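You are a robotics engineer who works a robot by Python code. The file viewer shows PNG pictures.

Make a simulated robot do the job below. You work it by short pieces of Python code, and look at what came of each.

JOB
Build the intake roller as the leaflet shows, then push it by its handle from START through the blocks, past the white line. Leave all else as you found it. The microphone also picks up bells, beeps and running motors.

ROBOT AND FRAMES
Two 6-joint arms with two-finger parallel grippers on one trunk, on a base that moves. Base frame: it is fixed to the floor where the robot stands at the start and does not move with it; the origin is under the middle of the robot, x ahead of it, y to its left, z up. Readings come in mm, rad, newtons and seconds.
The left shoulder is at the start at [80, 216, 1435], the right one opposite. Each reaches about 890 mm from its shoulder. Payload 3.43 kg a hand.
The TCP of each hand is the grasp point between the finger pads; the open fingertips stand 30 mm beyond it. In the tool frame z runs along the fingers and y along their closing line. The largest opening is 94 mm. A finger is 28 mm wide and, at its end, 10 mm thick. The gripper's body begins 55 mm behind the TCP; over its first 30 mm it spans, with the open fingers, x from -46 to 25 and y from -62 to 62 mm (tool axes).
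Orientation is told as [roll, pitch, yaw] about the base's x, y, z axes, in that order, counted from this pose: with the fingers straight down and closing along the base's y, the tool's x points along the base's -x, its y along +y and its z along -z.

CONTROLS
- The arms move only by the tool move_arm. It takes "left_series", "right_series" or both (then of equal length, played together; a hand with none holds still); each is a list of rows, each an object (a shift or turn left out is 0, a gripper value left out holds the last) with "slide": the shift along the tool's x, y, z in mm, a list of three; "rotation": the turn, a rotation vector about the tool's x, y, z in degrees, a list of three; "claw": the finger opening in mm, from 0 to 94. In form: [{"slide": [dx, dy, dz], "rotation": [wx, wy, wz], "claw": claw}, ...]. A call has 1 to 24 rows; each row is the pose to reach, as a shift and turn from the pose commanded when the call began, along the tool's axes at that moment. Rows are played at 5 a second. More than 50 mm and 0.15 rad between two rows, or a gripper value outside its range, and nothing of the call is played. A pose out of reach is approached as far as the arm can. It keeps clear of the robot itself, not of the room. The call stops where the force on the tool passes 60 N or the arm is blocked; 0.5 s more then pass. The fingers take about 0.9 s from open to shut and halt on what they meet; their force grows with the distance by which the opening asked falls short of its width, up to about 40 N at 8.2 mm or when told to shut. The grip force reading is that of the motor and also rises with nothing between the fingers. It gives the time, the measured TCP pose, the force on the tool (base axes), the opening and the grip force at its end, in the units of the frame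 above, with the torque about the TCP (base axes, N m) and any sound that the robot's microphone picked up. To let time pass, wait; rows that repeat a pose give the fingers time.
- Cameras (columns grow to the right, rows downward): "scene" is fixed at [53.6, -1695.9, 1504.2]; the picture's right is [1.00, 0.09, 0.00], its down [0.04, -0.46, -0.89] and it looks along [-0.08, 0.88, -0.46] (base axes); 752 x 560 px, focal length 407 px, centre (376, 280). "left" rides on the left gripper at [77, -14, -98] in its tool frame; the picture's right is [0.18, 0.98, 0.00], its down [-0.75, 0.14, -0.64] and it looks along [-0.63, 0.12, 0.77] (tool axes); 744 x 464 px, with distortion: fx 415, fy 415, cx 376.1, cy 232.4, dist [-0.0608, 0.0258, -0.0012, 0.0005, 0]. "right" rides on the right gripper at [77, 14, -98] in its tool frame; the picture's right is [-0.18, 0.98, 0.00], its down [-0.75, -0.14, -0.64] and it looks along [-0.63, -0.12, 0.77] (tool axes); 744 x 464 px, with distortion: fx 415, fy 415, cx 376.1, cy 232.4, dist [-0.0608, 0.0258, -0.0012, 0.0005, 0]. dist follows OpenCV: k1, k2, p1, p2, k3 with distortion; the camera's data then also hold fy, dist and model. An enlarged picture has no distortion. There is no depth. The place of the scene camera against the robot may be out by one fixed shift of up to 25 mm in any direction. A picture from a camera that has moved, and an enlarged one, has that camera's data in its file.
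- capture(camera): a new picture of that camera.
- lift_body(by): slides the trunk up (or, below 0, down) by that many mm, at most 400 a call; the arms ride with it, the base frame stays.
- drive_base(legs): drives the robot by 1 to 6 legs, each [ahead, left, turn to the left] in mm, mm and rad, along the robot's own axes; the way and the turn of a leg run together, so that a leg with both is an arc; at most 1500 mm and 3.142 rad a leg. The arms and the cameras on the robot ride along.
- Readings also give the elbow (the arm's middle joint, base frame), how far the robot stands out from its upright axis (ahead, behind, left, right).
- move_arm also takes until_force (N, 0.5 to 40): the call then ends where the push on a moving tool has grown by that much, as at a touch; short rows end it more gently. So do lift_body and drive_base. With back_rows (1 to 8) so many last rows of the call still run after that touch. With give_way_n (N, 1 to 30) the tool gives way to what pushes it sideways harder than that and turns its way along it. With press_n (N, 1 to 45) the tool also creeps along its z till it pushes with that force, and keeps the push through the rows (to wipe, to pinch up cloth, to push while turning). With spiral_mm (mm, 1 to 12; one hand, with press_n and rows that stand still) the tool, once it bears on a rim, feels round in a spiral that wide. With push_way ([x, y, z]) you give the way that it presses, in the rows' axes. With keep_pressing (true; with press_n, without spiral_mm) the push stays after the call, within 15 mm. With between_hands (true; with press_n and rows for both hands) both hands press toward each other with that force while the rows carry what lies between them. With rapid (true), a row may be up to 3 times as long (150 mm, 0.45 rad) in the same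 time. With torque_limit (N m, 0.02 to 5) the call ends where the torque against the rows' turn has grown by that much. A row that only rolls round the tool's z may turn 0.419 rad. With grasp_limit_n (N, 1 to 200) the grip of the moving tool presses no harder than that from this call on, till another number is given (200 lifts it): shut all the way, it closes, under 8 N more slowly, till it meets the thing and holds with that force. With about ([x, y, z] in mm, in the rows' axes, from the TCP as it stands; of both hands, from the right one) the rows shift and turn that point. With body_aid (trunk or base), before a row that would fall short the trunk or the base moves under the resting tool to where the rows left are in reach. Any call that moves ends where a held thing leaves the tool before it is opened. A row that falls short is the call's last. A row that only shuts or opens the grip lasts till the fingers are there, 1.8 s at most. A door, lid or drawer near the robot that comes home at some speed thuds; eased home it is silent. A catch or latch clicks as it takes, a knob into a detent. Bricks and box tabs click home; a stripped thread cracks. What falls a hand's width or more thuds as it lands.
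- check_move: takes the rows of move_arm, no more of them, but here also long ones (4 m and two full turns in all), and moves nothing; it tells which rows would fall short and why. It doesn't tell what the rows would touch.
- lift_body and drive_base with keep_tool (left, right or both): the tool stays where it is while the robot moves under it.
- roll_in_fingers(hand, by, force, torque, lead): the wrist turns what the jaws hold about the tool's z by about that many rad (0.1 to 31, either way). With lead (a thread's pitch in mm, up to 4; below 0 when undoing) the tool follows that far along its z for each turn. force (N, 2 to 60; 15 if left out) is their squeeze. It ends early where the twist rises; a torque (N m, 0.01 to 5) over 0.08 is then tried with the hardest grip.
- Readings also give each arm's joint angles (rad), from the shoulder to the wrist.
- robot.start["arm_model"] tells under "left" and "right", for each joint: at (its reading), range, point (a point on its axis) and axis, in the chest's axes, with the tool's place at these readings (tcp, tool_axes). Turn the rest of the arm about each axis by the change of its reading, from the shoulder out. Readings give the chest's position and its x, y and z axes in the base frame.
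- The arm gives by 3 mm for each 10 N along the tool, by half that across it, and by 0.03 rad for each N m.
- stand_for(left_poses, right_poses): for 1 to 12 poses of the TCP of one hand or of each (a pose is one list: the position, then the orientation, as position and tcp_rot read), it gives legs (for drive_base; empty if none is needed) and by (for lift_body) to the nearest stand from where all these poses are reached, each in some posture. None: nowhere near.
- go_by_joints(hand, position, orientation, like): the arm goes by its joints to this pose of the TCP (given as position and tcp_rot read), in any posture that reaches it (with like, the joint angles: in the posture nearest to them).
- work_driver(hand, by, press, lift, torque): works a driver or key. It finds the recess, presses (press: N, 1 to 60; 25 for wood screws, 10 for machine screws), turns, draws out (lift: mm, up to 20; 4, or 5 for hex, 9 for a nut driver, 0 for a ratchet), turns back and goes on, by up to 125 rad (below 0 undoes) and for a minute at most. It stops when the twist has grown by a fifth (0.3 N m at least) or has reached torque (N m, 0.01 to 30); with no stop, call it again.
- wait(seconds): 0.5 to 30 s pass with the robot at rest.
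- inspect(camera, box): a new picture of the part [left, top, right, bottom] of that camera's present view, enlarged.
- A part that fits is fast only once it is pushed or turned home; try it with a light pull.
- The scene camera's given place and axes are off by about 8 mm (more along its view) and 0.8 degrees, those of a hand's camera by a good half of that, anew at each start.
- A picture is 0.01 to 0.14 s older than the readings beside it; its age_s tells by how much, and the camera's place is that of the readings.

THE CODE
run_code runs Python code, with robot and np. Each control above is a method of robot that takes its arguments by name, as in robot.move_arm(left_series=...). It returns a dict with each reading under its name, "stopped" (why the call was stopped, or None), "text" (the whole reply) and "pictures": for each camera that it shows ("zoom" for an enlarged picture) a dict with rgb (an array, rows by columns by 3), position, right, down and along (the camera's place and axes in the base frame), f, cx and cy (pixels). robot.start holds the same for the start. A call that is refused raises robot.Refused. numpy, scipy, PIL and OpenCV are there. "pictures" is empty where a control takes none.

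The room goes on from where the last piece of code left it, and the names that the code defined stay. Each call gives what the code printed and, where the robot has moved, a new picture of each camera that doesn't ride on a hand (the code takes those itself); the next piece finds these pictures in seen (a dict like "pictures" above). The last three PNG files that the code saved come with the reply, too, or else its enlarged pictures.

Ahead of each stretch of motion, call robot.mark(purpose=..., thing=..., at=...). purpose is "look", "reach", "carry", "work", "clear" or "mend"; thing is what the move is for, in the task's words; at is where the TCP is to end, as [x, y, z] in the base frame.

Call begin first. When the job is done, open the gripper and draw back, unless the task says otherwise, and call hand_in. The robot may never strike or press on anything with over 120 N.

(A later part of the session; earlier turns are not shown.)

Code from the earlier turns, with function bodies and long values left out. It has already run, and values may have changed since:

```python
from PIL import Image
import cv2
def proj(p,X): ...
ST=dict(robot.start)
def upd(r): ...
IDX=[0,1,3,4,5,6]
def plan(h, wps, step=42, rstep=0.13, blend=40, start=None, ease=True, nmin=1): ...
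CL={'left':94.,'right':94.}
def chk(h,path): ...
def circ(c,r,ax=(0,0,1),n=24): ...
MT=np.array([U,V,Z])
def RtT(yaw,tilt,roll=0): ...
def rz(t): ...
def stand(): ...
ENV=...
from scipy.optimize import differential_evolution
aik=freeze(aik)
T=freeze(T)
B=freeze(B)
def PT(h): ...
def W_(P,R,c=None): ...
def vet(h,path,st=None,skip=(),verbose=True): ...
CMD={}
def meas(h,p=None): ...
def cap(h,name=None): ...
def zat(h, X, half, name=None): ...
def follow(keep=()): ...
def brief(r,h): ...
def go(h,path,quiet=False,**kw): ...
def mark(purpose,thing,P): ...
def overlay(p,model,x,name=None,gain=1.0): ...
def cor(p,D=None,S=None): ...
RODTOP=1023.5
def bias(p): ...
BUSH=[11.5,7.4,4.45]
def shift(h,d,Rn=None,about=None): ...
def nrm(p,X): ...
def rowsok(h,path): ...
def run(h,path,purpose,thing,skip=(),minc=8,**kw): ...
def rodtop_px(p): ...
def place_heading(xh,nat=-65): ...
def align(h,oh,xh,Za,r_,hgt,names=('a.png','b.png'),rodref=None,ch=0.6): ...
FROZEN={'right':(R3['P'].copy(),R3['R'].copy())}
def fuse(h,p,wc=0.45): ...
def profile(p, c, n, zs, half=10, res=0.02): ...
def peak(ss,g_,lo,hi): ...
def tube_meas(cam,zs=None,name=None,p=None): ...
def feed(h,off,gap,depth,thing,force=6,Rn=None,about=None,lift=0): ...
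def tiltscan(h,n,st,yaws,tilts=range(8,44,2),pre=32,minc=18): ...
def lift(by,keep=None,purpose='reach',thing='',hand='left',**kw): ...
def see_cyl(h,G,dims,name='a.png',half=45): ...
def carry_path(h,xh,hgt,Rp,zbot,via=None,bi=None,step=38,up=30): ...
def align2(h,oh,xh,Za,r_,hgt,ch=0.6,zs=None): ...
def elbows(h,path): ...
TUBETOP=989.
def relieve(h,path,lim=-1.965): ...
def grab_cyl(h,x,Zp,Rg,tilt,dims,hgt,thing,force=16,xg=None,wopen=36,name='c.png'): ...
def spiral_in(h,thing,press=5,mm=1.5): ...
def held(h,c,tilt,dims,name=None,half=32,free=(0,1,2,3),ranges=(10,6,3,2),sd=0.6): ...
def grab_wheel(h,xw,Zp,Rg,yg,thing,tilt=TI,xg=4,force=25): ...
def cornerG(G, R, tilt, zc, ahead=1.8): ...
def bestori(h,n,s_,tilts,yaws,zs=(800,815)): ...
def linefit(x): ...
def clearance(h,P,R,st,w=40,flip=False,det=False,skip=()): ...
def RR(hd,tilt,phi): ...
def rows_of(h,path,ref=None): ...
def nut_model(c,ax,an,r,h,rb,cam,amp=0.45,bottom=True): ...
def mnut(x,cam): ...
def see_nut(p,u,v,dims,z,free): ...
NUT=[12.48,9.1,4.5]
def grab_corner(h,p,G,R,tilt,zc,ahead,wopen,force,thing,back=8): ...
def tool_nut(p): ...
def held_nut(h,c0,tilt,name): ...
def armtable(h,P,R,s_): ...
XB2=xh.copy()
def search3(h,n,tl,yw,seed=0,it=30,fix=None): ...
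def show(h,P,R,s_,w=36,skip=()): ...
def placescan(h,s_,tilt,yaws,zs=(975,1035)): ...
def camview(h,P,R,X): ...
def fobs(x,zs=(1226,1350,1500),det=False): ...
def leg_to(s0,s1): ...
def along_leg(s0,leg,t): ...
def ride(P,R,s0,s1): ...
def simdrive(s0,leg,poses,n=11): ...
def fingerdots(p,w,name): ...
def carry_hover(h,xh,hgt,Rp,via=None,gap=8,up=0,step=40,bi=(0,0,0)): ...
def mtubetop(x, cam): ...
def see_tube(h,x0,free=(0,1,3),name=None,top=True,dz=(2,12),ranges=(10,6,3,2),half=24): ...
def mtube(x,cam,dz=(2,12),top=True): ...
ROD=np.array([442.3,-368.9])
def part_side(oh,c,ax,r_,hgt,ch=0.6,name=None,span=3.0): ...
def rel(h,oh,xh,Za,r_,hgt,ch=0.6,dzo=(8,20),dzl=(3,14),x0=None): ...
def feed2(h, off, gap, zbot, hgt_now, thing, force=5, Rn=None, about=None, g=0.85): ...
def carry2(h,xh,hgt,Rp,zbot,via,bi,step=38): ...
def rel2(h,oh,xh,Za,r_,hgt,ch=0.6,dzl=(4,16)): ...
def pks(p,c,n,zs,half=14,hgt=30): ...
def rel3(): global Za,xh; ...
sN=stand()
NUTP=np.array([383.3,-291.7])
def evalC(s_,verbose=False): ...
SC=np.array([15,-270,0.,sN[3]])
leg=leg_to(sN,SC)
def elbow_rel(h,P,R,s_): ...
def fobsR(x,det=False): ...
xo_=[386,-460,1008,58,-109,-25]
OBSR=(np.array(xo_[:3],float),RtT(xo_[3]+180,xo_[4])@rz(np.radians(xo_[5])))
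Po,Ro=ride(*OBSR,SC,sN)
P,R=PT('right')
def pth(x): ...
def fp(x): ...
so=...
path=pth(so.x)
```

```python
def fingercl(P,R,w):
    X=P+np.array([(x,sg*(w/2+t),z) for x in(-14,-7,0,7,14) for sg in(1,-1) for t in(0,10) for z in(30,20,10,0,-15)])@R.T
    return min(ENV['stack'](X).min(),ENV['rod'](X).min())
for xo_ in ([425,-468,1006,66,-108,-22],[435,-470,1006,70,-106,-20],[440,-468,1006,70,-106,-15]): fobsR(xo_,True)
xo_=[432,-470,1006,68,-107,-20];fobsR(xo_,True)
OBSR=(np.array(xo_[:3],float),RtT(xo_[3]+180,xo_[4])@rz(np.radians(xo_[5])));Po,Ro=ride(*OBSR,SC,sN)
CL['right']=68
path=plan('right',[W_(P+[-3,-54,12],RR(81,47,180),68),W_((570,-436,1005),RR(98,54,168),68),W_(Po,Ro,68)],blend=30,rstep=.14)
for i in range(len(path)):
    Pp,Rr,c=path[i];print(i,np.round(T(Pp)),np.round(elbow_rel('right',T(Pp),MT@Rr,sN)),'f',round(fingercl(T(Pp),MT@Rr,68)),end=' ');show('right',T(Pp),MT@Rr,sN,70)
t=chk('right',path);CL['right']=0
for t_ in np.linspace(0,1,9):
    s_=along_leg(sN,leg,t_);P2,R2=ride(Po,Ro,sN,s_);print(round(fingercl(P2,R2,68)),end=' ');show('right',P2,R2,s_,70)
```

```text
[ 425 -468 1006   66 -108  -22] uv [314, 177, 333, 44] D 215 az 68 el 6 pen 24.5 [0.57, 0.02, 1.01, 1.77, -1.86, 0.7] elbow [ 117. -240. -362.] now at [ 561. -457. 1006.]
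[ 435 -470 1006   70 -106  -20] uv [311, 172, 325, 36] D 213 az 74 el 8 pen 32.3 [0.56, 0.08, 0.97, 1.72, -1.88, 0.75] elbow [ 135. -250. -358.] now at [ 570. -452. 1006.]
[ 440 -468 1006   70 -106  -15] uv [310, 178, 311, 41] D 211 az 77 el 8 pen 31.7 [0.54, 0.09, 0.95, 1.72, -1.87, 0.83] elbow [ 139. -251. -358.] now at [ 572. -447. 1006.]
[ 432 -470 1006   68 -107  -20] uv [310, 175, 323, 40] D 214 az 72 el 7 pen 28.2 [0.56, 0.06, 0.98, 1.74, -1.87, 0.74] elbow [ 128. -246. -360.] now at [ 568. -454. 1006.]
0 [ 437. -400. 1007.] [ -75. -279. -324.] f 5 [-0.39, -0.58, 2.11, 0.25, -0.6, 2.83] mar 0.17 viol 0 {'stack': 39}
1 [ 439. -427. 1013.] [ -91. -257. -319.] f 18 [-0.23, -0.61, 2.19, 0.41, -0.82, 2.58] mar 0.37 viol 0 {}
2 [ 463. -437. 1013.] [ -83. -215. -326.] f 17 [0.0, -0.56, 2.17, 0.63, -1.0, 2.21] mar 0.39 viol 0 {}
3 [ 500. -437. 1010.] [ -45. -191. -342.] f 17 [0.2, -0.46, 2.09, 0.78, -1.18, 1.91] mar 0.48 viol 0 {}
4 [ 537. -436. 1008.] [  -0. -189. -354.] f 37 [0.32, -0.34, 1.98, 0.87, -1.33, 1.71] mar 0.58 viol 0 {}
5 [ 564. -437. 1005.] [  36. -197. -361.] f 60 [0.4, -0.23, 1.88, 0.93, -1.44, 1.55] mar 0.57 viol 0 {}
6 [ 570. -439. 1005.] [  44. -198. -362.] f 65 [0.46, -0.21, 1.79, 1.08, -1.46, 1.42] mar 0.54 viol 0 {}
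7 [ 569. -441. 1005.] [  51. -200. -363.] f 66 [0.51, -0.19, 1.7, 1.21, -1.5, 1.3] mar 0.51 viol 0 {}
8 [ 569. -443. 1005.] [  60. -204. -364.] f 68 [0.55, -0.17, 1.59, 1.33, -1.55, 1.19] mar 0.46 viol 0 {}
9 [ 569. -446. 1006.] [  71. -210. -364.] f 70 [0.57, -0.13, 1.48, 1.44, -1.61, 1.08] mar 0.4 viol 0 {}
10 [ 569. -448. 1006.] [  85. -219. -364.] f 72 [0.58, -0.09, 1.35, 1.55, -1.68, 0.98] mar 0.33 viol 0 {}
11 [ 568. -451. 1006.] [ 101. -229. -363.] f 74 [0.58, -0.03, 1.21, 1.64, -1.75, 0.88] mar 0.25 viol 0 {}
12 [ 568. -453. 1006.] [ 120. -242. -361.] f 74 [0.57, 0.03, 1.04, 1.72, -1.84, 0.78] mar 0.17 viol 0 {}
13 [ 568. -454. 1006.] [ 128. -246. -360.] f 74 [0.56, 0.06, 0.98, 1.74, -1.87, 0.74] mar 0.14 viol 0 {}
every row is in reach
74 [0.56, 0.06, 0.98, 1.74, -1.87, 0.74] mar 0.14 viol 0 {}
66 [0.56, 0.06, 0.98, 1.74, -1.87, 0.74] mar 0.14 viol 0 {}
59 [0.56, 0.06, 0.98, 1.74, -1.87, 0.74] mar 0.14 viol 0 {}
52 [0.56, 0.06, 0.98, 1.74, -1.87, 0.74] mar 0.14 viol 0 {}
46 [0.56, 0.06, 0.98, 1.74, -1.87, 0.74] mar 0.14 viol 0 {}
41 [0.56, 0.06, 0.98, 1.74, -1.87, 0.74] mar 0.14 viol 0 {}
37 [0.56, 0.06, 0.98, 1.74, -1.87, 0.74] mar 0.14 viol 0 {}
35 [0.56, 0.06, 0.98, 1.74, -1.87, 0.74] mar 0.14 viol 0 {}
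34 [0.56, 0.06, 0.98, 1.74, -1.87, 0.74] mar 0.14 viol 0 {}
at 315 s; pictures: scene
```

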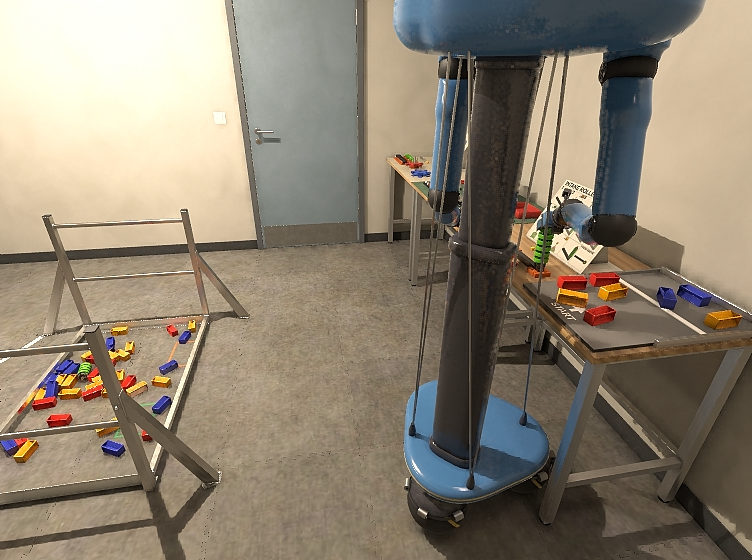

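```python
xo_=[430,-494,1008,70,-105,-18];fobsR(xo_,True)
OBSR=(np.array(xo_[:3],float),RtT(xo_[3]+180,xo_[4])@rz(np.radians(xo_[5])));Po,Ro=ride(*OBSR,SC,sN)
CL['right']=68
path=plan('right',[W_(P+[-3,-54,12],RR(81,47,180),68),W_((578,-440,1006),RR(99,56,168),68),W_(Po,Ro,68)],blend=35,rstep=.145)
print([round(elbow_rel('right',T(a_),MT@b_,sN)[1]) for a_,b_,c_ in path],[round(fingercl(T(a_),MT@b_,68)) for a_,b_,c_ in path],rowsok('right',path))
t=chk('right',path);CL['right']=0
if 'every row' in t and rowsok('right',path)[0]:
    mark('clear','green wheel',CMD['right'][0]);go('right',[W_(P,R,68)],quiet=True)
    run('right',path,'clear','green wheel',minc=20)
    p=zat('left',B(*ROD,990),45,'a.png');p=cap('right','b.png')
```

```text
[ 430 -494 1008   70 -105  -18] uv [312, 161, 320, 38] D 237 az 75 el 8 pen 39.2 [0.63, 0.1, 0.97, 1.67, -1.94, 0.8] elbow [ 138. -258. -357.] now at [ 583. -473. 1008.]
[-278, -253, -208, -186, -189, -199, -203, -207, -215, -225, -238, -252, -258] [6, 17, 17, 22, 47, 70, 77, 81, 86, 91, 95, 98, 99] (True, [np.float64(39.45790856976173), 0.13725300043221222])
every row is in reach
right 13 rows; joint margin 0.07 (12, '[ 0.63  0.1   0.97  1.67 -1.94  0.8 ]') reach viol 0 {'stack': (39, 0)}
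right t 318.9 stop None | meas [ 582.1 -472.7 1008.6] meas-cmd [-0.8  0.1  0.6] [ 0.2 -0.1  0.1] F [ 1.1 -0.1 -0.6] w 67.7 gf 0.2
  > stops so far: 1
at 319 s; pictures: scene, a.png, b.png
```

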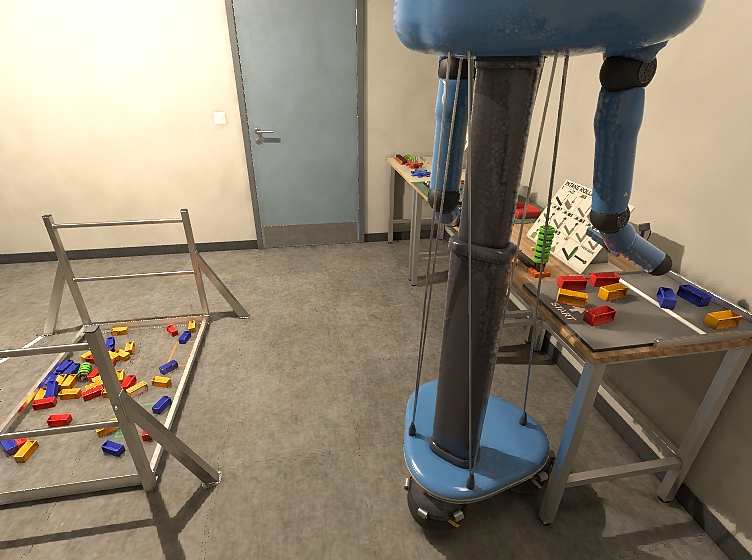

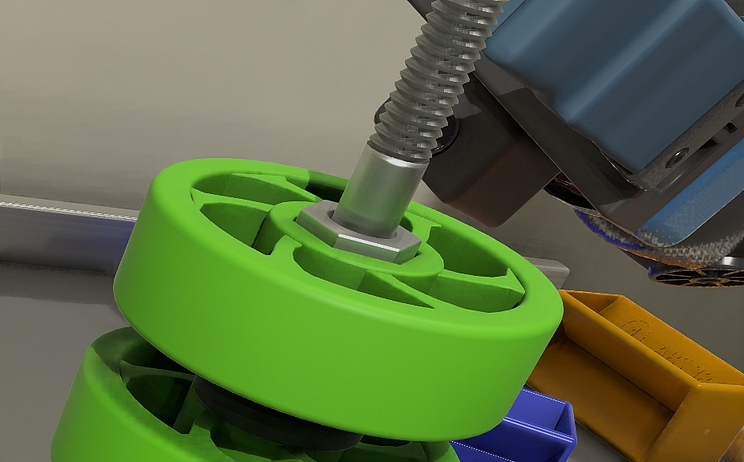

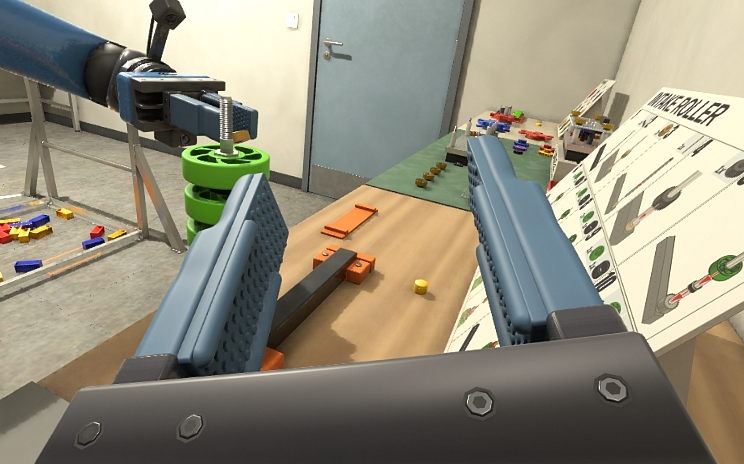

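```python
s0=stand();leg=leg_to(s0,SC);print(leg)
simdrive(s0,leg,{'left':(*PT('left'),30),'right':(*PT('right'),70)},6)
mark('carry','second brown bushing',B(*ride(*PT('left'),s0,SC)[0]))
r=upd(robot.drive_base(legs=[leg]));follow();brief(r,'left');brief(r,'right');s=stand();print(s,np.degrees(s[2]))
CMD['left']=meas('left');CMD['right']=meas('right')
p=cap('left','a.png');p=cap('right','b.png')
```

```text
[16.541950688964327, 353.18634266362267, -0.7597885423190862]
0.0 [ 128. -596.] 44 base 9 [('left', [334.0, -251.0, 978.0], 'stack', 122), ('right', [583.0, -473.0, 1008.0], 'blocks', 75)]
0.2 [  86. -539.] 35 base 49 [('left', [342.0, -229.0, 978.0], 'stack', 134), ('right', [554.0, -486.0, 1008.0], 'blocks', 78)]
0.4 [  53. -477.] 26 base 84 [('left', [353.0, -209.0, 978.0], 'table', 136), ('right', [524.0, -495.0, 1008.0], 'blocks', 83)]
0.6 [  30. -410.] 17 base 113 [('left', [367.0, -191.0, 978.0], 'table', 136), ('right', [493.0, -500.0, 1008.0], 'blocks', 70)]
0.8 [  17. -341.] 9 base 135 [('left', [384.0, -175.0, 978.0], 'jig', 127), ('right', [461.0, -499.0, 1008.0], 'blocks', 70)]
1.0 [  15. -270.] 0 base 151 [('left', [403.0, -162.0, 978.0], 'jig', 122), ('right', [430.0, -494.0, 1008.0], 'blocks', 78)]
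left t 321.9 stop None | meas [ 400.9 -158.6  979.4] meas-cmd [-0.5  0.3 -0.3] [-0.   0.1 -0. ] F [ 0.5 -0.6  0. ] w 22.1 gf 12.0
  > stops so far: 1
right t 321.9 stop None | meas [ 432.3 -489.5 1008.9] meas-cmd [-0.4  1.4 -0.7] [-0.1 -0.2  0.1] F [ 0.  -0.6  0. ] w 67.7 gf 0.1
  > stops so far: 1
[  15.2 -271.2    0.  1500.7] 0.6701307813696469
at 322 s; pictures: scene, a.png, b.png
```

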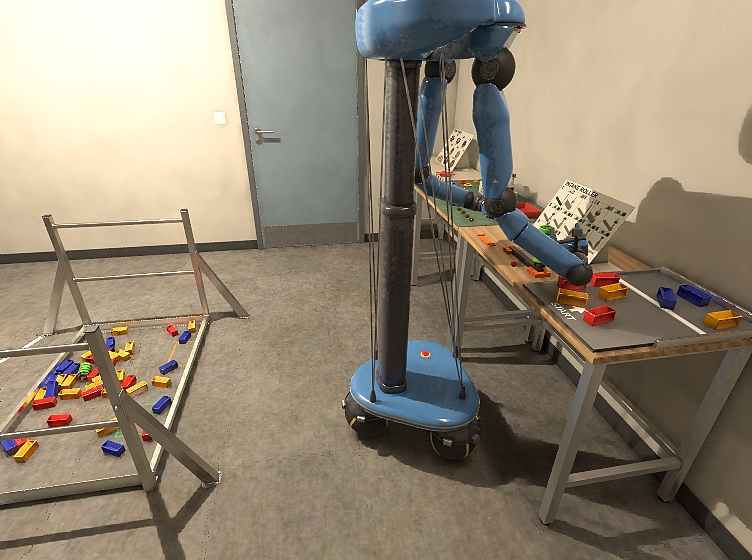

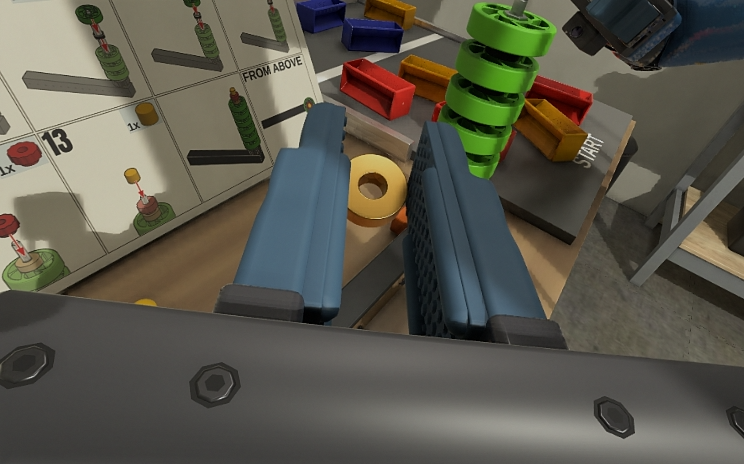

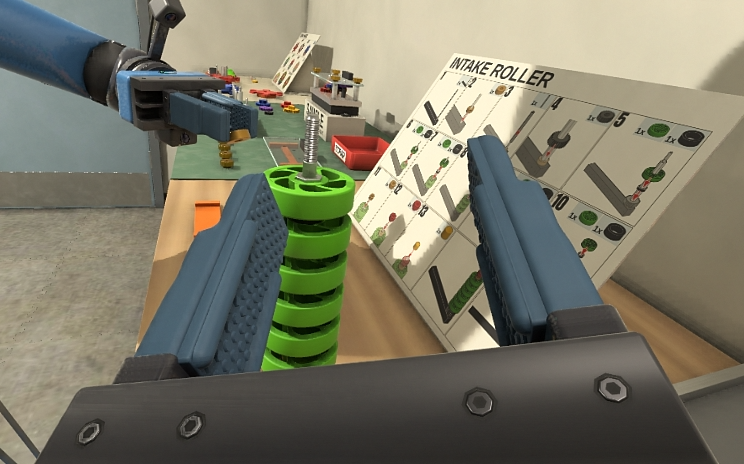

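```python
FROZEN.clear()
pr=zat('right',B(*ROD,1008),30,'a.png');FROZEN['right']=(pr['P'],pr['R'])
nR=nrm(pr,ROD);print('right rod edges',pks(pr,ROD,nR,np.linspace(990.5,995,12),half=9),nR)
pl=zat('left',B(*ROD,982),45,'b.png');nL=nrm(pl,ROD);print('left wheel edges',pks(pl,ROD,nL,np.linspace(977,983,12),half=33,hgt=60),nL)
xb,Za=held('left',XB2[:3],-60,BUSH,'c.png',free=(0,1,2,3,4),sd=1.0)
for hd in (-50,-55,-60):
    for z in (1015,1060): show('left',np.r_[ROD-18*np.array([np.cos(np.radians(hd)),np.sin(np.radians(hd))]),z],RtT(180+hd,-60),stand(),24,skip=('rod','stack'))
```

```text
right rod edges [(-7.96, 32), (-7.3, 37), (-6.98, 67), (-6.68, 84), (-4.16, 39), (-3.74, 106), (-3.1, 33), (4.18, 326), (5.24, 35)] [-1.   0.2]
left wheel edges [(-27.16, 110), (27.2, 122)] [1.  0.3]
in tool [-8.74, -0.1, 25.23] lean [-61.5, 0.1] err 0.38
[-0.64, -0.21, 1.84, 0.36, -0.62, 2.72] mar 0.28 viol 0 {}
[-0.64, -0.21, 1.98, 0.31, -0.75, 2.79] mar 0.21 viol 0 {}
[-0.59, -0.2, 1.82, 0.54, -0.68, 2.51] mar 0.49 viol 0 {}
[-0.59, -0.2, 1.96, 0.47, -0.81, 2.61] mar 0.39 viol 0 {}
[-0.53, -0.18, 1.8, 0.68, -0.76, 2.33] mar 0.67 viol 0 {}
[-0.53, -0.18, 1.94, 0.6, -0.88, 2.45] mar 0.55 viol 0 {}
at 322 s; pictures: a.png, b.png, c.png
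```

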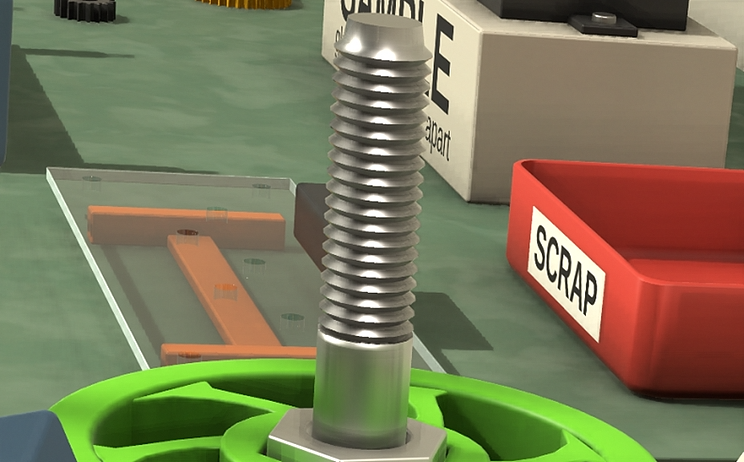

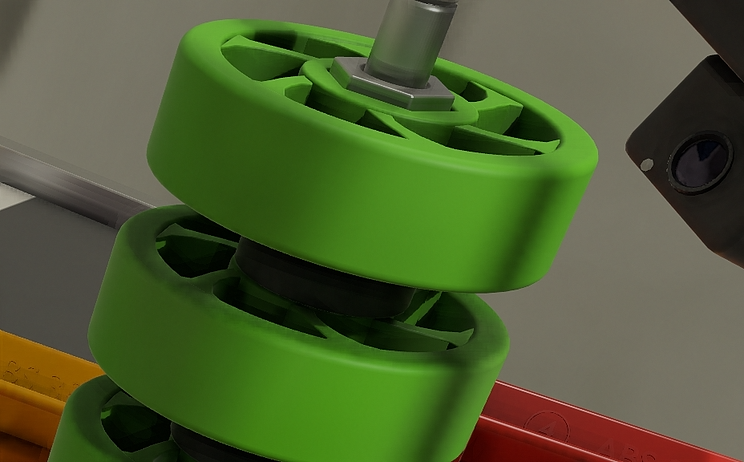

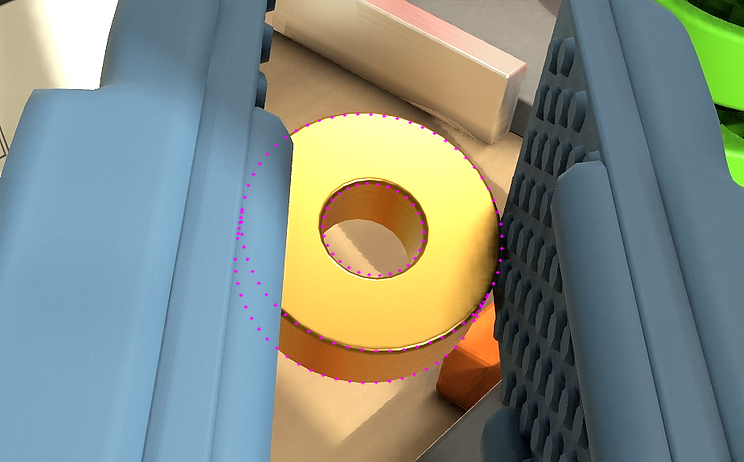

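```python
ROD=np.array([442.1,-368.9]);Rp=RtT(180-56,-60.5)
P,R=PT('left');Pt=np.r_[ROD,RODTOP+5+7.4]-Rp@xb[:3];print(Pt)
path=plan('left',[W_((415,-270,1055),RtT(180-55,-68)),W_(Pt+[-4,14,8],Rp),W_(Pt,Rp)],blend=40,step=36)
print([round(fingercl(T(a_),MT@b_,24)) for a_,b_,c_ in path])
run('left',path,'carry','second brown bushing',skip=('rod',))
xb,Za=held('left',xb[:3],-60.5,BUSH,'c.png',free=(0,1,2,3,4),sd=1.0)
pr=zat('right',B(*ROD,1028),26,'a.png');pl=zat('left',B(*ROD,1026),18,'b.png')
print(T(Za['P']+Za['R']@xb[:3]))
```

```text
[ 432.1 -354.3 1055.9]
[136, 111, 89, 70, 56, 33, 12, 9]
left 8 rows; joint margin 0.44 (7, '[-0.58 -0.2   1.94  0.51 -0.8   2.56]') reach viol 0 {}
chest moved [-0.8 -2.8 -1.2]
left t 324.0 stop None | meas [ 431.2 -355.8 1056. ] meas-cmd [-0.9 -1.4  0. ] [ 0.2 -0.1  0.2] F [-0.1 -0.3  0.3] w 22.1 gf 11.3
  > stops so far: 1
in tool [-8.8, -0.03, 25.15] lean [-61.9, 1.4] err 0.4
[ 441.9 -369.7 1035.4]
at 324 s; pictures: scene, c.png, a.png, b.png
```

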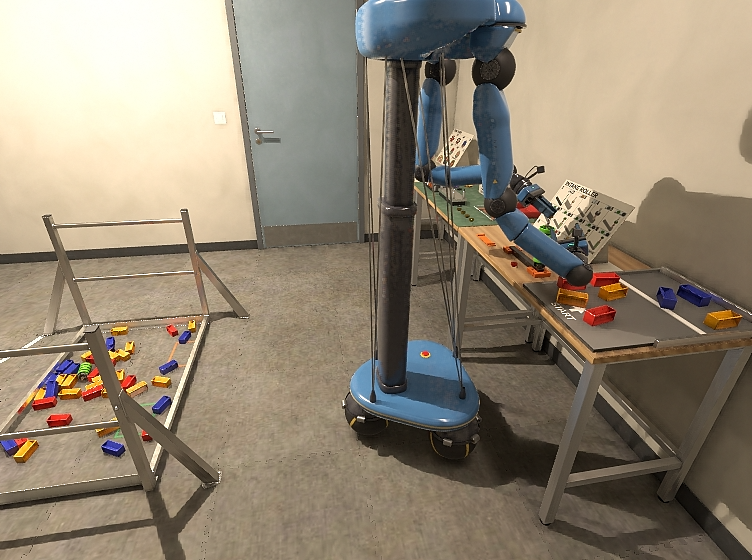

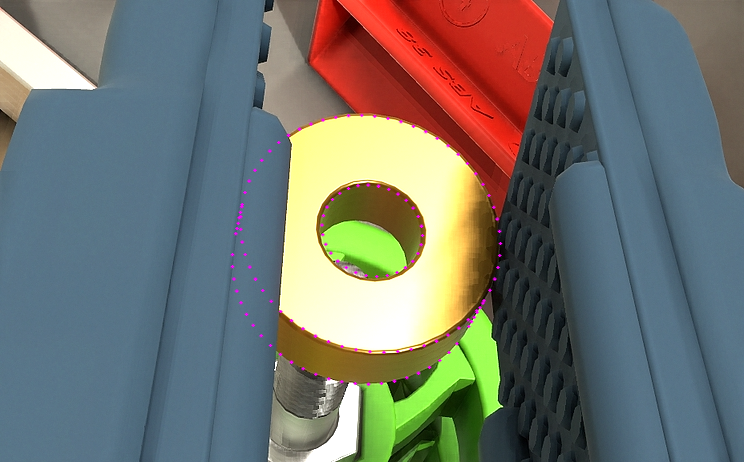

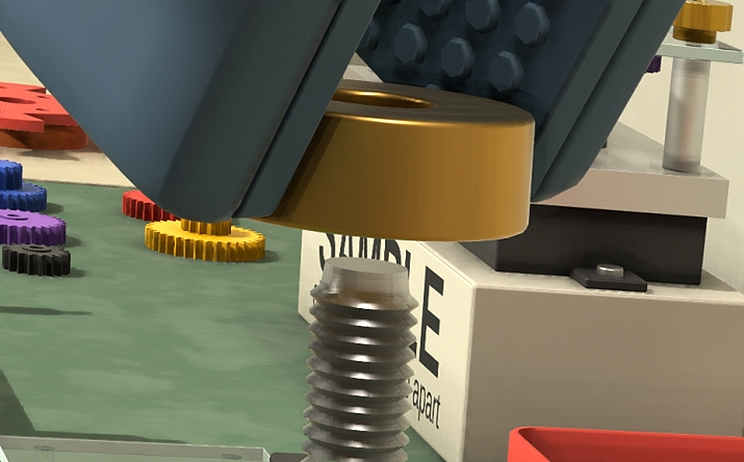

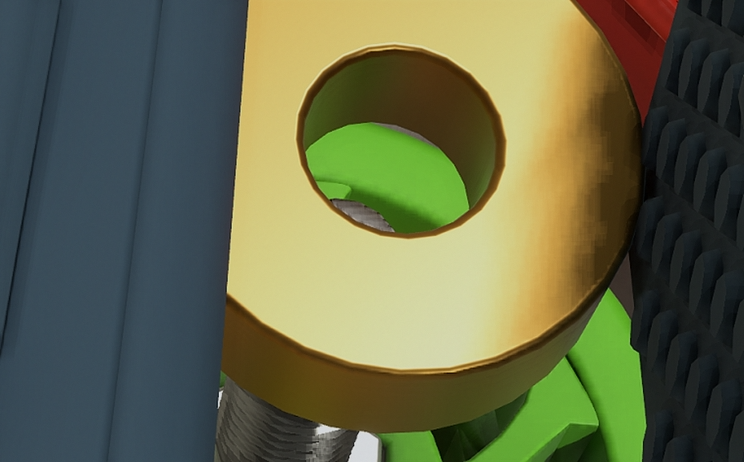

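```python
ct=T(Za['P']+Za['R']@xb[:3])
nR=nrm(pr,ROD);print('right: rod',pks(pr,ROD,nR,np.linspace(1021.2,1022.6,6),half=8,hgt=60),'part',pks(pr,ROD,nR,np.linspace(1028.5,1032,10),half=15,hgt=100))
pl=zat('left',B(*ROD,1000),22);q=cor(pl);im=pl['rgb'].copy();nL=nrm(pl,ROD)
for z,rr in((989,4),(996.5,4),(1020.5,4),(1023.5,3)):
    for u,v in proj(q,circ(B(*ROD,z),rr,n=24)): cv2.circle(im,(int(u),int(v)),1,(255,0,255),-1)
Pm,_=mtubetop(np.r_[ROD,TUBETOP,np.radians(37)],q['position'])
for u,v in proj(q,Pm): cv2.circle(im,(int(u),int(v)),2,(0,255,255),-1)
Image.fromarray(im).save('a.png')
print('left: rod',pks(pl,ROD,nL,np.linspace(990,996,10),half=8,hgt=60),nL,'part lateral',nL@(ct[:2]-ROD),'cam',T(q['position']))
```

```text
right: rod [(-7.68, 169), (-5.26, 657), (-4.32, 330), (-3.98, 691), (-3.52, 95), (-3.2, 160), (-2.72, 62), (3.0, 70), (3.56, 86), (3.96, 149), (4.92, 175)] part [(-11.04, 624)]
left: rod [(-6.72, 122), (-6.4, 159), (-6.1, 234), (-5.72, 241), (-3.54, 472), (-2.62, 139), (-2.02, 70), (-1.7, 84), (-1.16, 154), (1.52, 65), (3.76, 125), (4.16, 146)] [0.9 0.4] part lateral -0.4683211858213072 cam [ 419.1 -312.5 1154. ]
at 324 s; pictures: a.png
```

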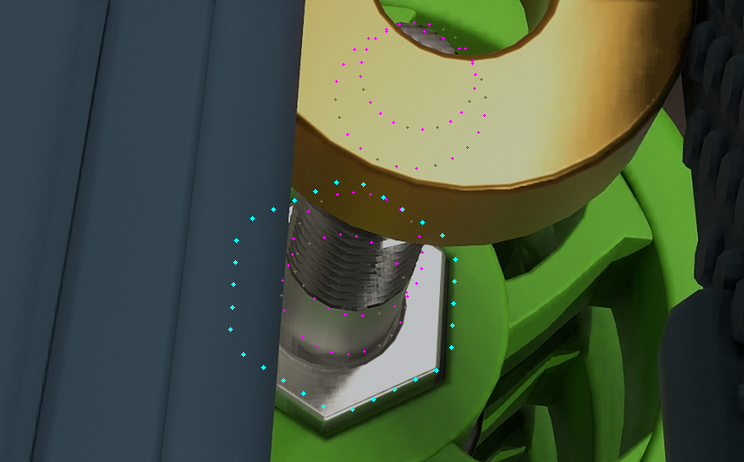

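```python
P0_,Rn=shift('left',[0.3,0.5,0])
zs=[1.2,3.2,4.5,6,8,10.5,14,18,22.5,27,31.5,34.5,36.6]
mark('carry','second brown bushing',B(*(P0_-[0,0,zs[-1]])))
r=go('left',[W_(P0_+np.array([0,0,-z]),Rn,0) for z in zs],until_force=6)
pr=zat('right',B(*ROD,1005),36,'a.png');p=cap('left','b.png')
```

```text
left t 326.9 stop None | meas [ 431.8 -355.1 1019.2] meas-cmd [-0.6 -1.3 -0.1] [ 0.3 -0.2  0.2] F [-0.3  1.3  0.1] w 22.1 gf 11.2
  > stops so far: 1
at 327 s; pictures: scene, a.png, b.png
```

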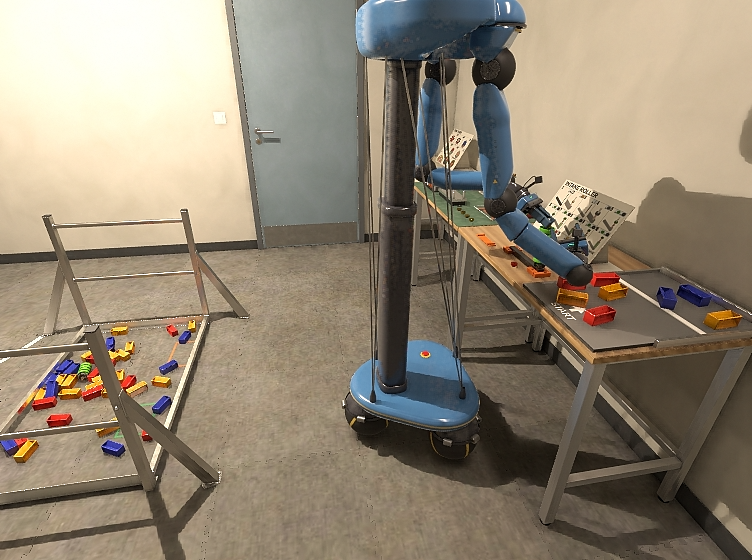

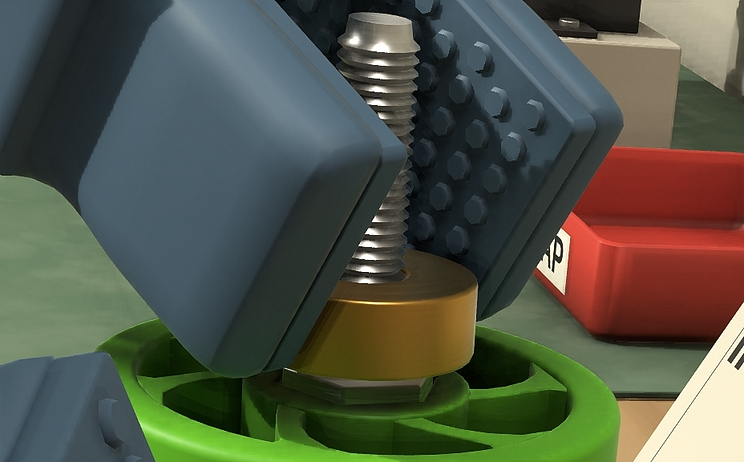

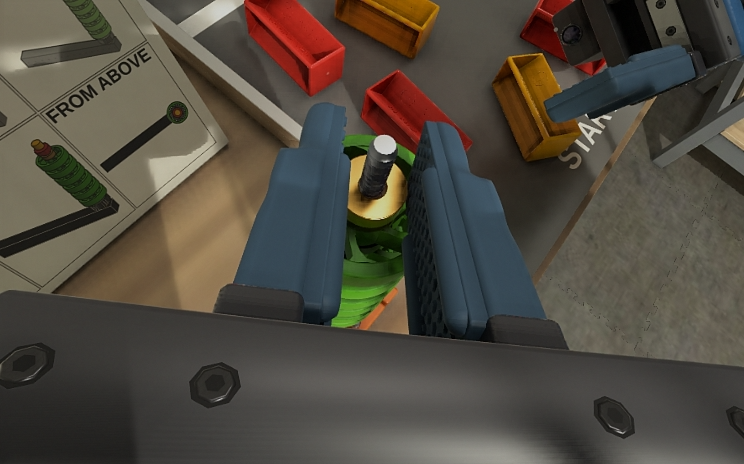

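```python
sN=stand()
ENV.pop('nutp',None)
for y in range(-90,140,15):
    R=RtT(y,0);os_=[clearance('left',np.r_[NUTP,z],R,sN,38,det=True) for z in(831.5,865,900,940)]
    ds={k:min(o[3][k] for o in os_) for k in os_[0][3] if k!='table'};k=min(ds,key=ds.get);print(y,k,round(ds[k]),np.round(os_[0][0][IDX],2).tolist())
```

```text
-90 jig 15 [-0.69, 0.1, 1.25, 0.0, -1.35, -0.89]
-75 jig 14 [-0.69, 0.1, 1.25, 0.0, -1.35, -0.63]
-60 jig 14 [-0.69, 0.1, 1.25, 0.0, -1.35, -0.37]
-45 jig 15 [-0.69, 0.1, 1.25, 0.0, -1.35, -0.11]
-30 jig 19 [-0.69, 0.1, 1.25, 0.0, -1.35, 0.15]
-15 jig 24 [-0.69, 0.1, 1.25, 0.0, -1.35, 0.42]
0 stack 14 [-0.69, 0.1, 1.25, 0.0, -1.35, 0.68]
15 stack 10 [-0.69, 0.1, 1.25, 0.0, -1.35, 0.94]
30 stack 16 [-0.69, 0.1, 1.25, 0.0, -1.35, 1.2]
45 jig 15 [-0.69, 0.1, 1.25, 0.0, -1.35, 1.46]
60 stack 10 [-0.69, 0.1, 1.25, 0.0, -1.35, 1.72]
75 jig 14 [-0.69, 0.1, 1.25, 0.0, -1.35, 1.99]
90 stack -1 [-0.69, 0.1, 1.25, 0.0, -1.35, 2.25]
105 stack -19 [-0.69, 0.1, 1.25, 0.0, -1.35, 2.51]
120 stack -19 [-0.69, 0.1, 1.25, 0.0, -1.35, 2.77]
135 stack -16 [-0.69, 0.1, 1.25, 0.0, -1.35, 3.03]
at 327 s; pictures: none, as the robot has not moved
```

```python
STACK=988;P,R=PT('left');Rg=RtT(-17,0);Ppre=np.r_[NUTP,868.]
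CL['left']=40
path=plan('left',[W_(P+[-24,36,10],RtT(124,-54),40),W_((385,-290,1000),RtT(60,-20),40),W_((383,-291,925),RtT(-10,-2),38),W_(Ppre,Rg,38)],blend=35,rstep=.145)
for i in range(len(path)):
    Pp,Rr,c=path[i];print(i,np.round(T(Pp)),'f',round(fingercl(T(Pp),MT@Rr,40)),end=' ');show('left',T(Pp),MT@Rr,sN,40)
print(rowsok('left',path));t=chk('left',path[:24]);CL['left']=0
```

```text
0 [ 420. -335. 1024.] f 9 [-0.54, -0.24, 1.92, 0.53, -0.8, 2.5] mar 0.5 viol 0 {}
1 [ 407. -316. 1028.] f 26 [-0.49, -0.26, 1.99, 0.52, -0.96, 2.45] mar 0.55 viol 0 {}
2 [ 404. -313. 1024.] f 25 [-0.46, -0.23, 1.98, 0.56, -1.1, 2.32] mar 0.58 viol 0 {}
3 [ 402. -310. 1021.] f 23 [-0.43, -0.19, 1.97, 0.57, -1.23, 2.2] mar 0.59 viol 0 {}
4 [ 399. -307. 1018.] f 21 [-0.42, -0.15, 1.95, 0.56, -1.36, 2.1] mar 0.61 viol 0 {}
5 [ 396. -304. 1014.] f 18 [-0.42, -0.11, 1.93, 0.54, -1.47, 2.01] mar 0.54 viol 0 {}
6 [ 394. -300. 1011.] f 17 [-0.43, -0.07, 1.9, 0.51, -1.58, 1.92] mar 0.43 viol 0 {}
7 [ 391. -297. 1007.] f 20 [-0.44, -0.03, 1.88, 0.48, -1.67, 1.83] mar 0.33 viol 0 {}
8 [ 388. -294. 1004.] f 26 [-0.46, 0.01, 1.84, 0.43, -1.76, 1.74] mar 0.25 viol 0 {}
9 [ 386. -291. 1000.] f 32 [-0.49, 0.05, 1.81, 0.38, -1.83, 1.65] mar 0.17 viol 0 {'stack': 40}
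10 [ 385. -290.  993.] f 36 [-0.51, 0.06, 1.78, 0.34, -1.85, 1.53] mar 0.16 viol 0 {'stack': 37}
11 [ 385. -290.  985.] f 38 [-0.53, 0.07, 1.75, 0.3, -1.85, 1.39] mar 0.16 viol 0 {'stack': 35}
12 [ 384. -290.  976.] f 39 [-0.55, 0.07, 1.72, 0.26, -1.84, 1.26] mar 0.17 viol 0 {'stack': 37}
13 [ 384. -290.  968.] f 38 [-0.57, 0.08, 1.69, 0.22, -1.82, 1.12] mar 0.18 viol 0 {'stack': 35}
14 [ 384. -291.  959.] f 38 [-0.59, 0.08, 1.67, 0.18, -1.81, 0.99] mar 0.2 viol 0 {'rod': 39, 'stack': 28}
15 [ 384. -291.  951.] f 37 [-0.61, 0.08, 1.64, 0.14, -1.78, 0.86] mar 0.22 viol 0 {'rod': 34, 'stack': 19}
16 [ 383. -291.  942.] f 37 [-0.64, 0.08, 1.62, 0.09, -1.75, 0.74] mar 0.25 viol 0 {'rod': 32, 'stack': 13}
17 [ 383. -291.  933.] f 39 [-0.66, 0.07, 1.61, 0.05, -1.72, 0.61] mar 0.29 viol 0 {'rod': 35, 'stack': 14}
18 [ 383. -291.  919.] f 41 [-0.68, 0.07, 1.57, 0.02, -1.66, 0.49] mar 0.34 viol 0 {'stack': 20}
19 [ 383. -292.  883.] f 42 [-0.69, 0.07, 1.46, 0.0, -1.53, 0.41] mar 0.48 viol 0 {'stack': 24}
20 [ 383. -292.  868.] f 43 [-0.69, 0.07, 1.4, 0.0, -1.47, 0.38] mar 0.53 viol 0 {'stack': 24}
(True, [np.float64(36.26246842342192), 0.143541751260557])
every row is in reach
at 327 s; pictures: scene
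```

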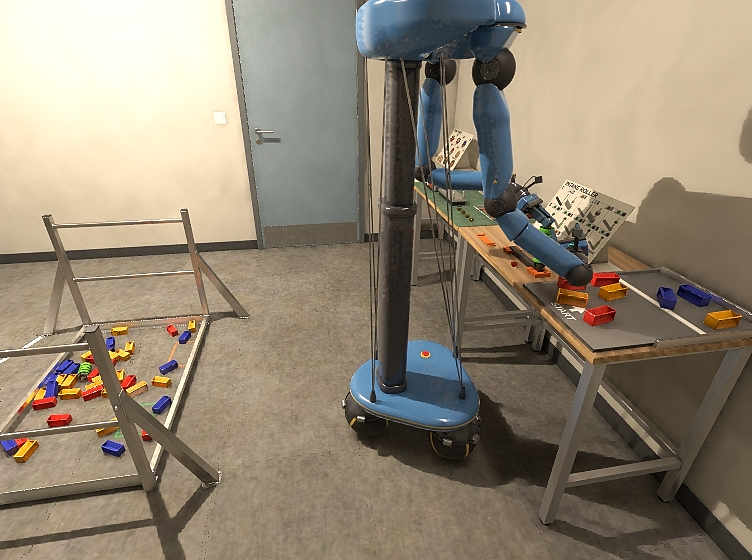

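```python
CL['left']=40
path=plan('left',[W_(P+[-26,39,10],RtT(124,-54),40),W_((372,-274,1000),RtT(60,-20),40),W_((374,-280,925),RtT(-10,-2),38),W_(Ppre,Rg,38)],blend=35,rstep=.145)
CL['left']=0;vet('left',path)
mark('clear','second brown bushing',CMD['left'][0]);go('left',[W_(P,R,40)],quiet=True)
run('left',path,'reach','red nut',minc=18)
Zp=zat('left',B(*NUTP,812),36);uv=proj(cor(Zp),B(*NUTP,814.5));xn=see_nut(Zp,uv[0],uv[1],NUT,814.5,(0,1,2,3));overlay(Zp,mnut,xn,'a.png',1.5);print(bias(Zp))
pr=zat('right',B(*ROD,1005),36,'b.png')
```

```text
left 22 rows; joint margin 0.14 (10, '[-0.48  0.01  1.85  0.36 -1.86  1.58]') reach viol 0 {'stack': (24, 21)}
left 22 rows; joint margin 0.14 (10, '[-0.48  0.01  1.85  0.36 -1.86  1.58]') reach viol 0 {'stack': (24, 21)}
left t 332.8 stop None | meas [ 382.8 -294.8  867. ] meas-cmd [-0.5 -3.1 -1. ] [-0.1  0.1 -0.1] F [ 0.4 -0.1  0.1] w 40.0 gf 0.1
  > stops so far: 1
[383.7, -291.94, 813.64, -0.01, 12.48, 9.1, 4.5] an 29.6 err 0.69
[-0.1  1.9  0.7]
at 333 s; pictures: scene, a.png, b.png
```

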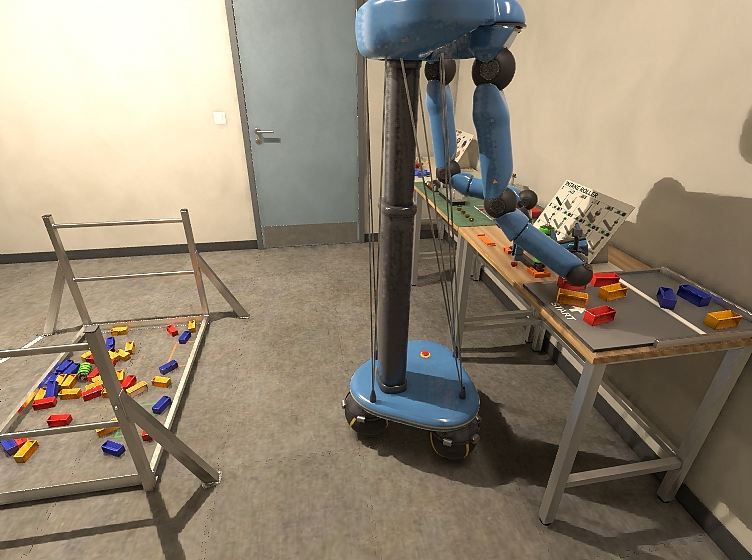

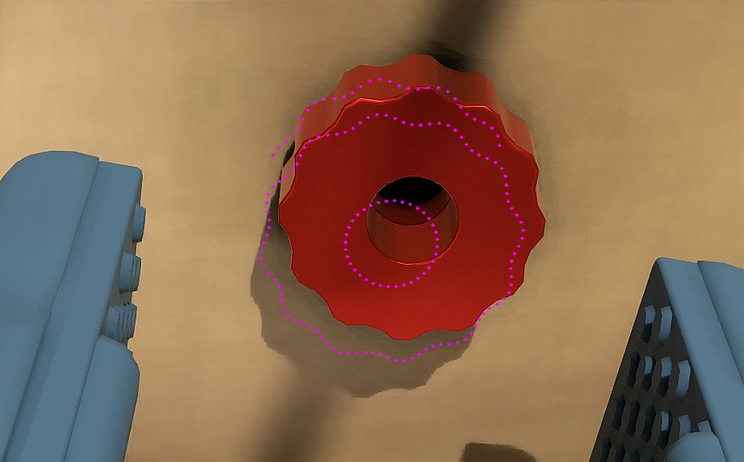

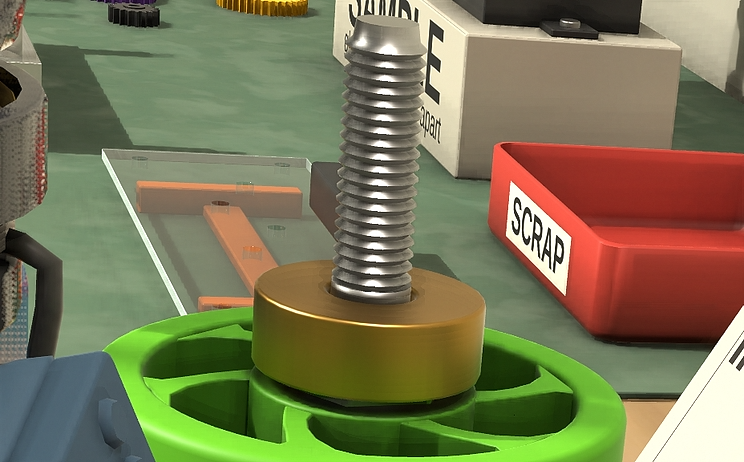

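```python
xn=see_nut(Zp,412,219,NUT,814.5,(0,1,2,3));overlay(Zp,mnut,xn,'a.png',1.5)
```

```text
[381.6, -289.64, 813.59, 0.34, 12.48, 9.1, 4.5] an 19.5 err 0.43
at 333 s; pictures: a.png
```

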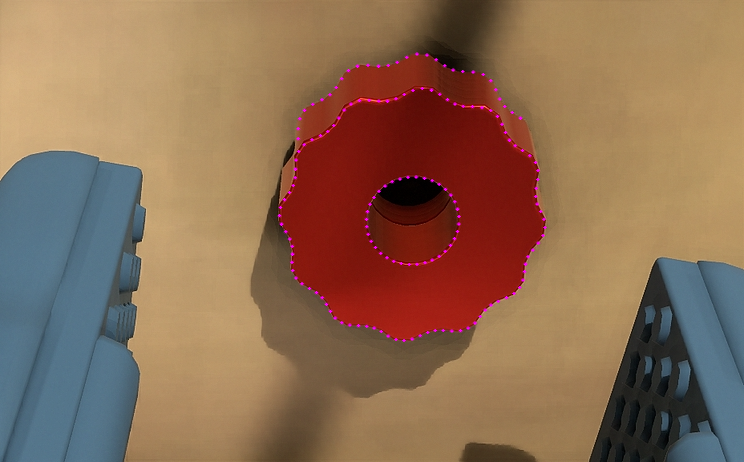

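```python
Rg=RtT(-25.5,0);Pg=np.r_[xn[0]-0.3,xn[1]+0.1,834.0]+bias(Zp)
path=plan('left',[W_(Pg+np.array([0,0,14]),Rg,38),W_(Pg,Rg,38)],step=16,blend=8)
run('left',path+[W_(Pg,Rg,0),W_(Pg,Rg,0)],'reach','red nut',grasp_limit_n=20,minc=10)
c0=Rg.T@(xn[:3]-(Pg-bias(Zp)));c0[1]=-.2;print(c0)
xh,Za=held_nut('left',c0,0,'a.png')
```

```text
left 6 rows; joint margin 0.55 (0, '[-0.69  0.07  1.38  0.   -1.45  0.33]') reach viol 0 {'table': (40, 3), 'stack': (24, 0), 'jig': (23, 3)}
left t 335.2 stop None | meas [ 379.9 -289.7  834.4] meas-cmd [-1.3 -2.1 -0.4] [-0.1 -0.2 -0.2] F [0.3 0.2 0.2] w 24.7 gf 18.3
  > stops so far: 1
[-0.3 -0.2 20.4]
in tool [-1.17, -0.17, 20.38] lean -0.4 lobe 15.0 0.52
at 335 s; pictures: scene, a.png
```

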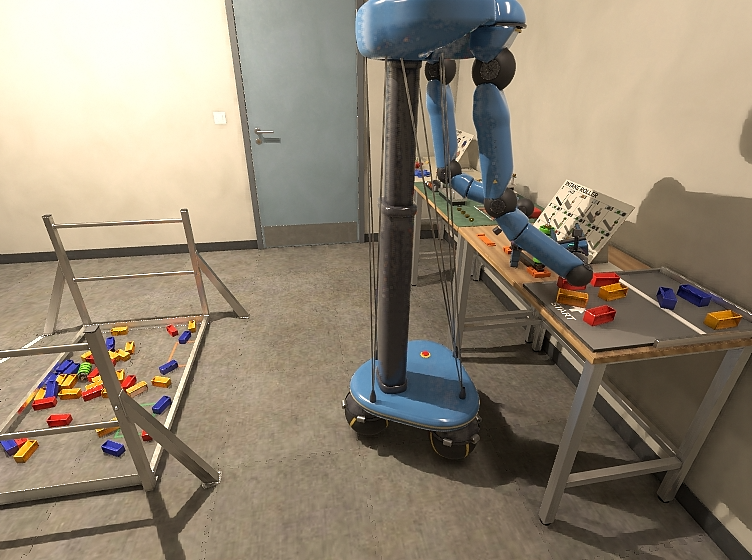

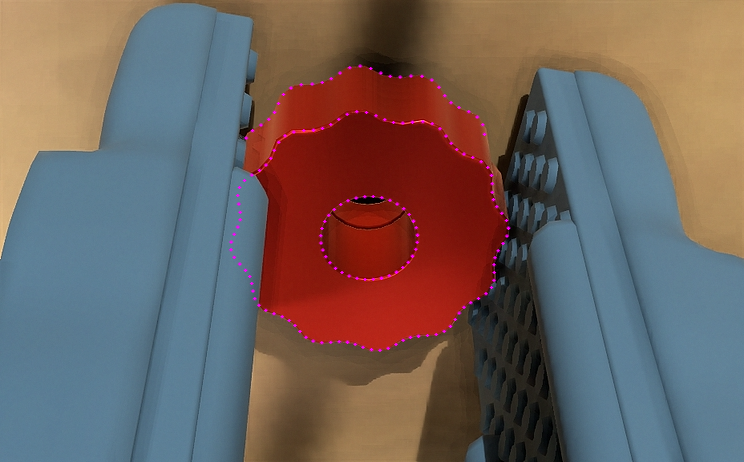

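```python
P,R=PT('left');Rp=RtT(-15,0);Pt=np.r_[ROD,RODTOP+4.5+14.5]-Rp@xh[:3]+np.array([0.5,1.2,0]);print(Pt)
path=plan('left',[W_(P+[-3,4,120],RtT(-20,0)),W_((388,-298,1068),Rp),W_(Pt+[-8,10,3],Rp),W_(Pt,Rp)],blend=40,step=38)
print([(np.round(T(a_)).tolist(),round(fingercl(T(a_),MT@b_,25))) for a_,b_,c_ in path])
run('left',path,'carry','red nut',minc=15)
xh,Za=held_nut('left',xh[:3],0,'c.png')
pr=zat('right',B(*ROD,1028),26,'a.png');pl=zat('left',B(*ROD,1020),26,'b.png')
print(T(Za['P']+Za['R']@xh[:3]))
```

```text
[ 441.5 -367.2 1062.9]
[([381.0, -287.0, 855.0], 53), ([380.0, -286.0, 891.0], 54), ([379.0, -285.0, 927.0], 55), ([380.0, -286.0, 963.0], 54), ([382.0, -289.0, 999.0], 49), ([385.0, -294.0, 1035.0], 46), ([394.0, -306.0, 1060.0], 51), ([412.0, -329.0, 1067.0], 26), ([434.0, -358.0, 1065.0], 9), ([442.0, -367.0, 1063.0], 11)]
left 10 rows; joint margin -0.06 (6, '[-0.7   0.16  1.9   0.   -2.06  0.42]') reach viol 0 {'rod': (43, 8), 'stack': (27, 0), 'jig': (44, 0)}
NOT RUN 27 [np.float64(36.24403068536337), 0.0289680082564789] left hand would fall short: row 7, 8 (row 7: joint 5 at its end (1 is at the shoulder); short by 18.0 mm and 0.017 rad; another posture of the arm reaches the last pose; with body_aid the robot looks for a place from which the rows are in reach)
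Traceback (most recent call last):
  File "code198", line 4, in <module>
    run('left',path,'carry','red nut',minc=15)
    ~~~^^^^^^^^^^^^^^^^^^^^^^^^^^^^^^^^^^^^^^^
  File "code66", line 20, in run
    if c<minc or not ok or 'every row' not in t: print('NOT RUN',c,m,t);raise SystemExit
                                                                        ^^^^^^^^^^^^^^^^
SystemExit
at 335 s; pictures: scene
```

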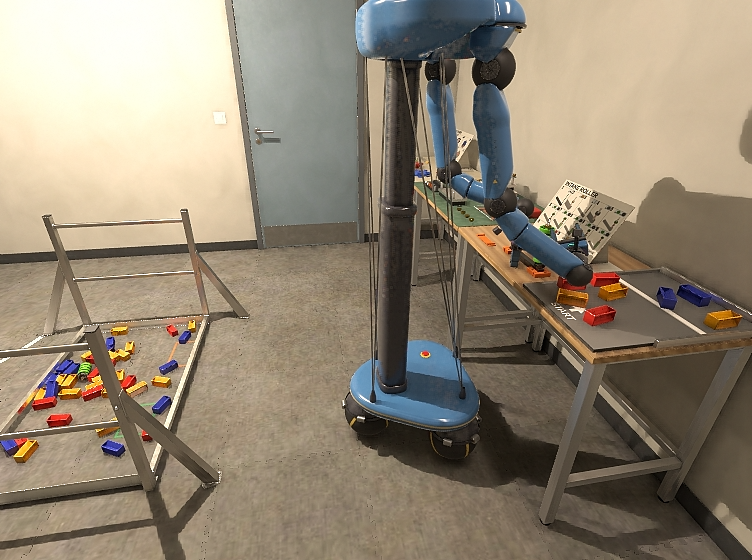

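```python
path=relieve('left',plan('left',[W_(P+[-3,4,120],RtT(-20,0)),W_((398,-310,1062),Rp),W_(Pt+[-10,13,2],Rp),W_(Pt,Rp)],blend=40,step=38),lim=-1.988)
print([(np.round(T(a_)).tolist(),round(np.degrees(np.arccos(-(MT@b_)[2,2])),1)) for a_,b_,c_ in path])
run('left',path,'carry','red nut',minc=15)
xh,Za=held_nut('left',xh[:3],0,'c.png')
pr=zat('right',B(*ROD,1028),26,'a.png');pl=zat('left',B(*ROD,1020),26,'b.png')
print(T(Za['P']+Za['R']@xh[:3]),ST['left_joint angles'])
```

```text
[([381.0, -287.0, 854.0], np.float64(nan)), ([380.0, -286.0, 888.0], np.float64(0.0)), ([379.0, -285.0, 922.0], np.float64(0.0)), ([380.0, -286.0, 956.0], np.float64(nan)), ([385.0, -292.0, 989.0], np.float64(0.0)), ([391.0, -300.0, 1021.0], np.float64(0.9)), ([398.0, -310.0, 1051.0], np.float64(3.4)), ([414.0, -331.0, 1063.0], np.float64(4.6)), ([434.0, -358.0, 1064.0], np.float64(2.0)), ([442.0, -367.0, 1063.0], np.float64(nan))]
left 10 rows; joint margin 0.02 (9, '[-0.74  0.36  1.63  0.   -1.99  0.46]') reach viol 0 {'rod': (43, 8), 'stack': (27, 0), 'jig': (43, 0)}
left t 337.7 stop None | meas [ 440.9 -369.1 1063.4] meas-cmd [-0.7 -1.9  0.5] [ 0.2 -0.3  0. ] F [-0.7  0.2 -0.9] w 24.7 gf 18.4
  > stops so far: 1
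in tool [-1.1, -0.23, 20.08] lean 0.5 lobe 15.1 0.47
[ 442.5 -369.  1042.7] [-0.744, 0.36, 0.0, 1.627, -0.005, -1.983, 0.469]
at 338 s; pictures: scene, c.png, a.png, b.png
```

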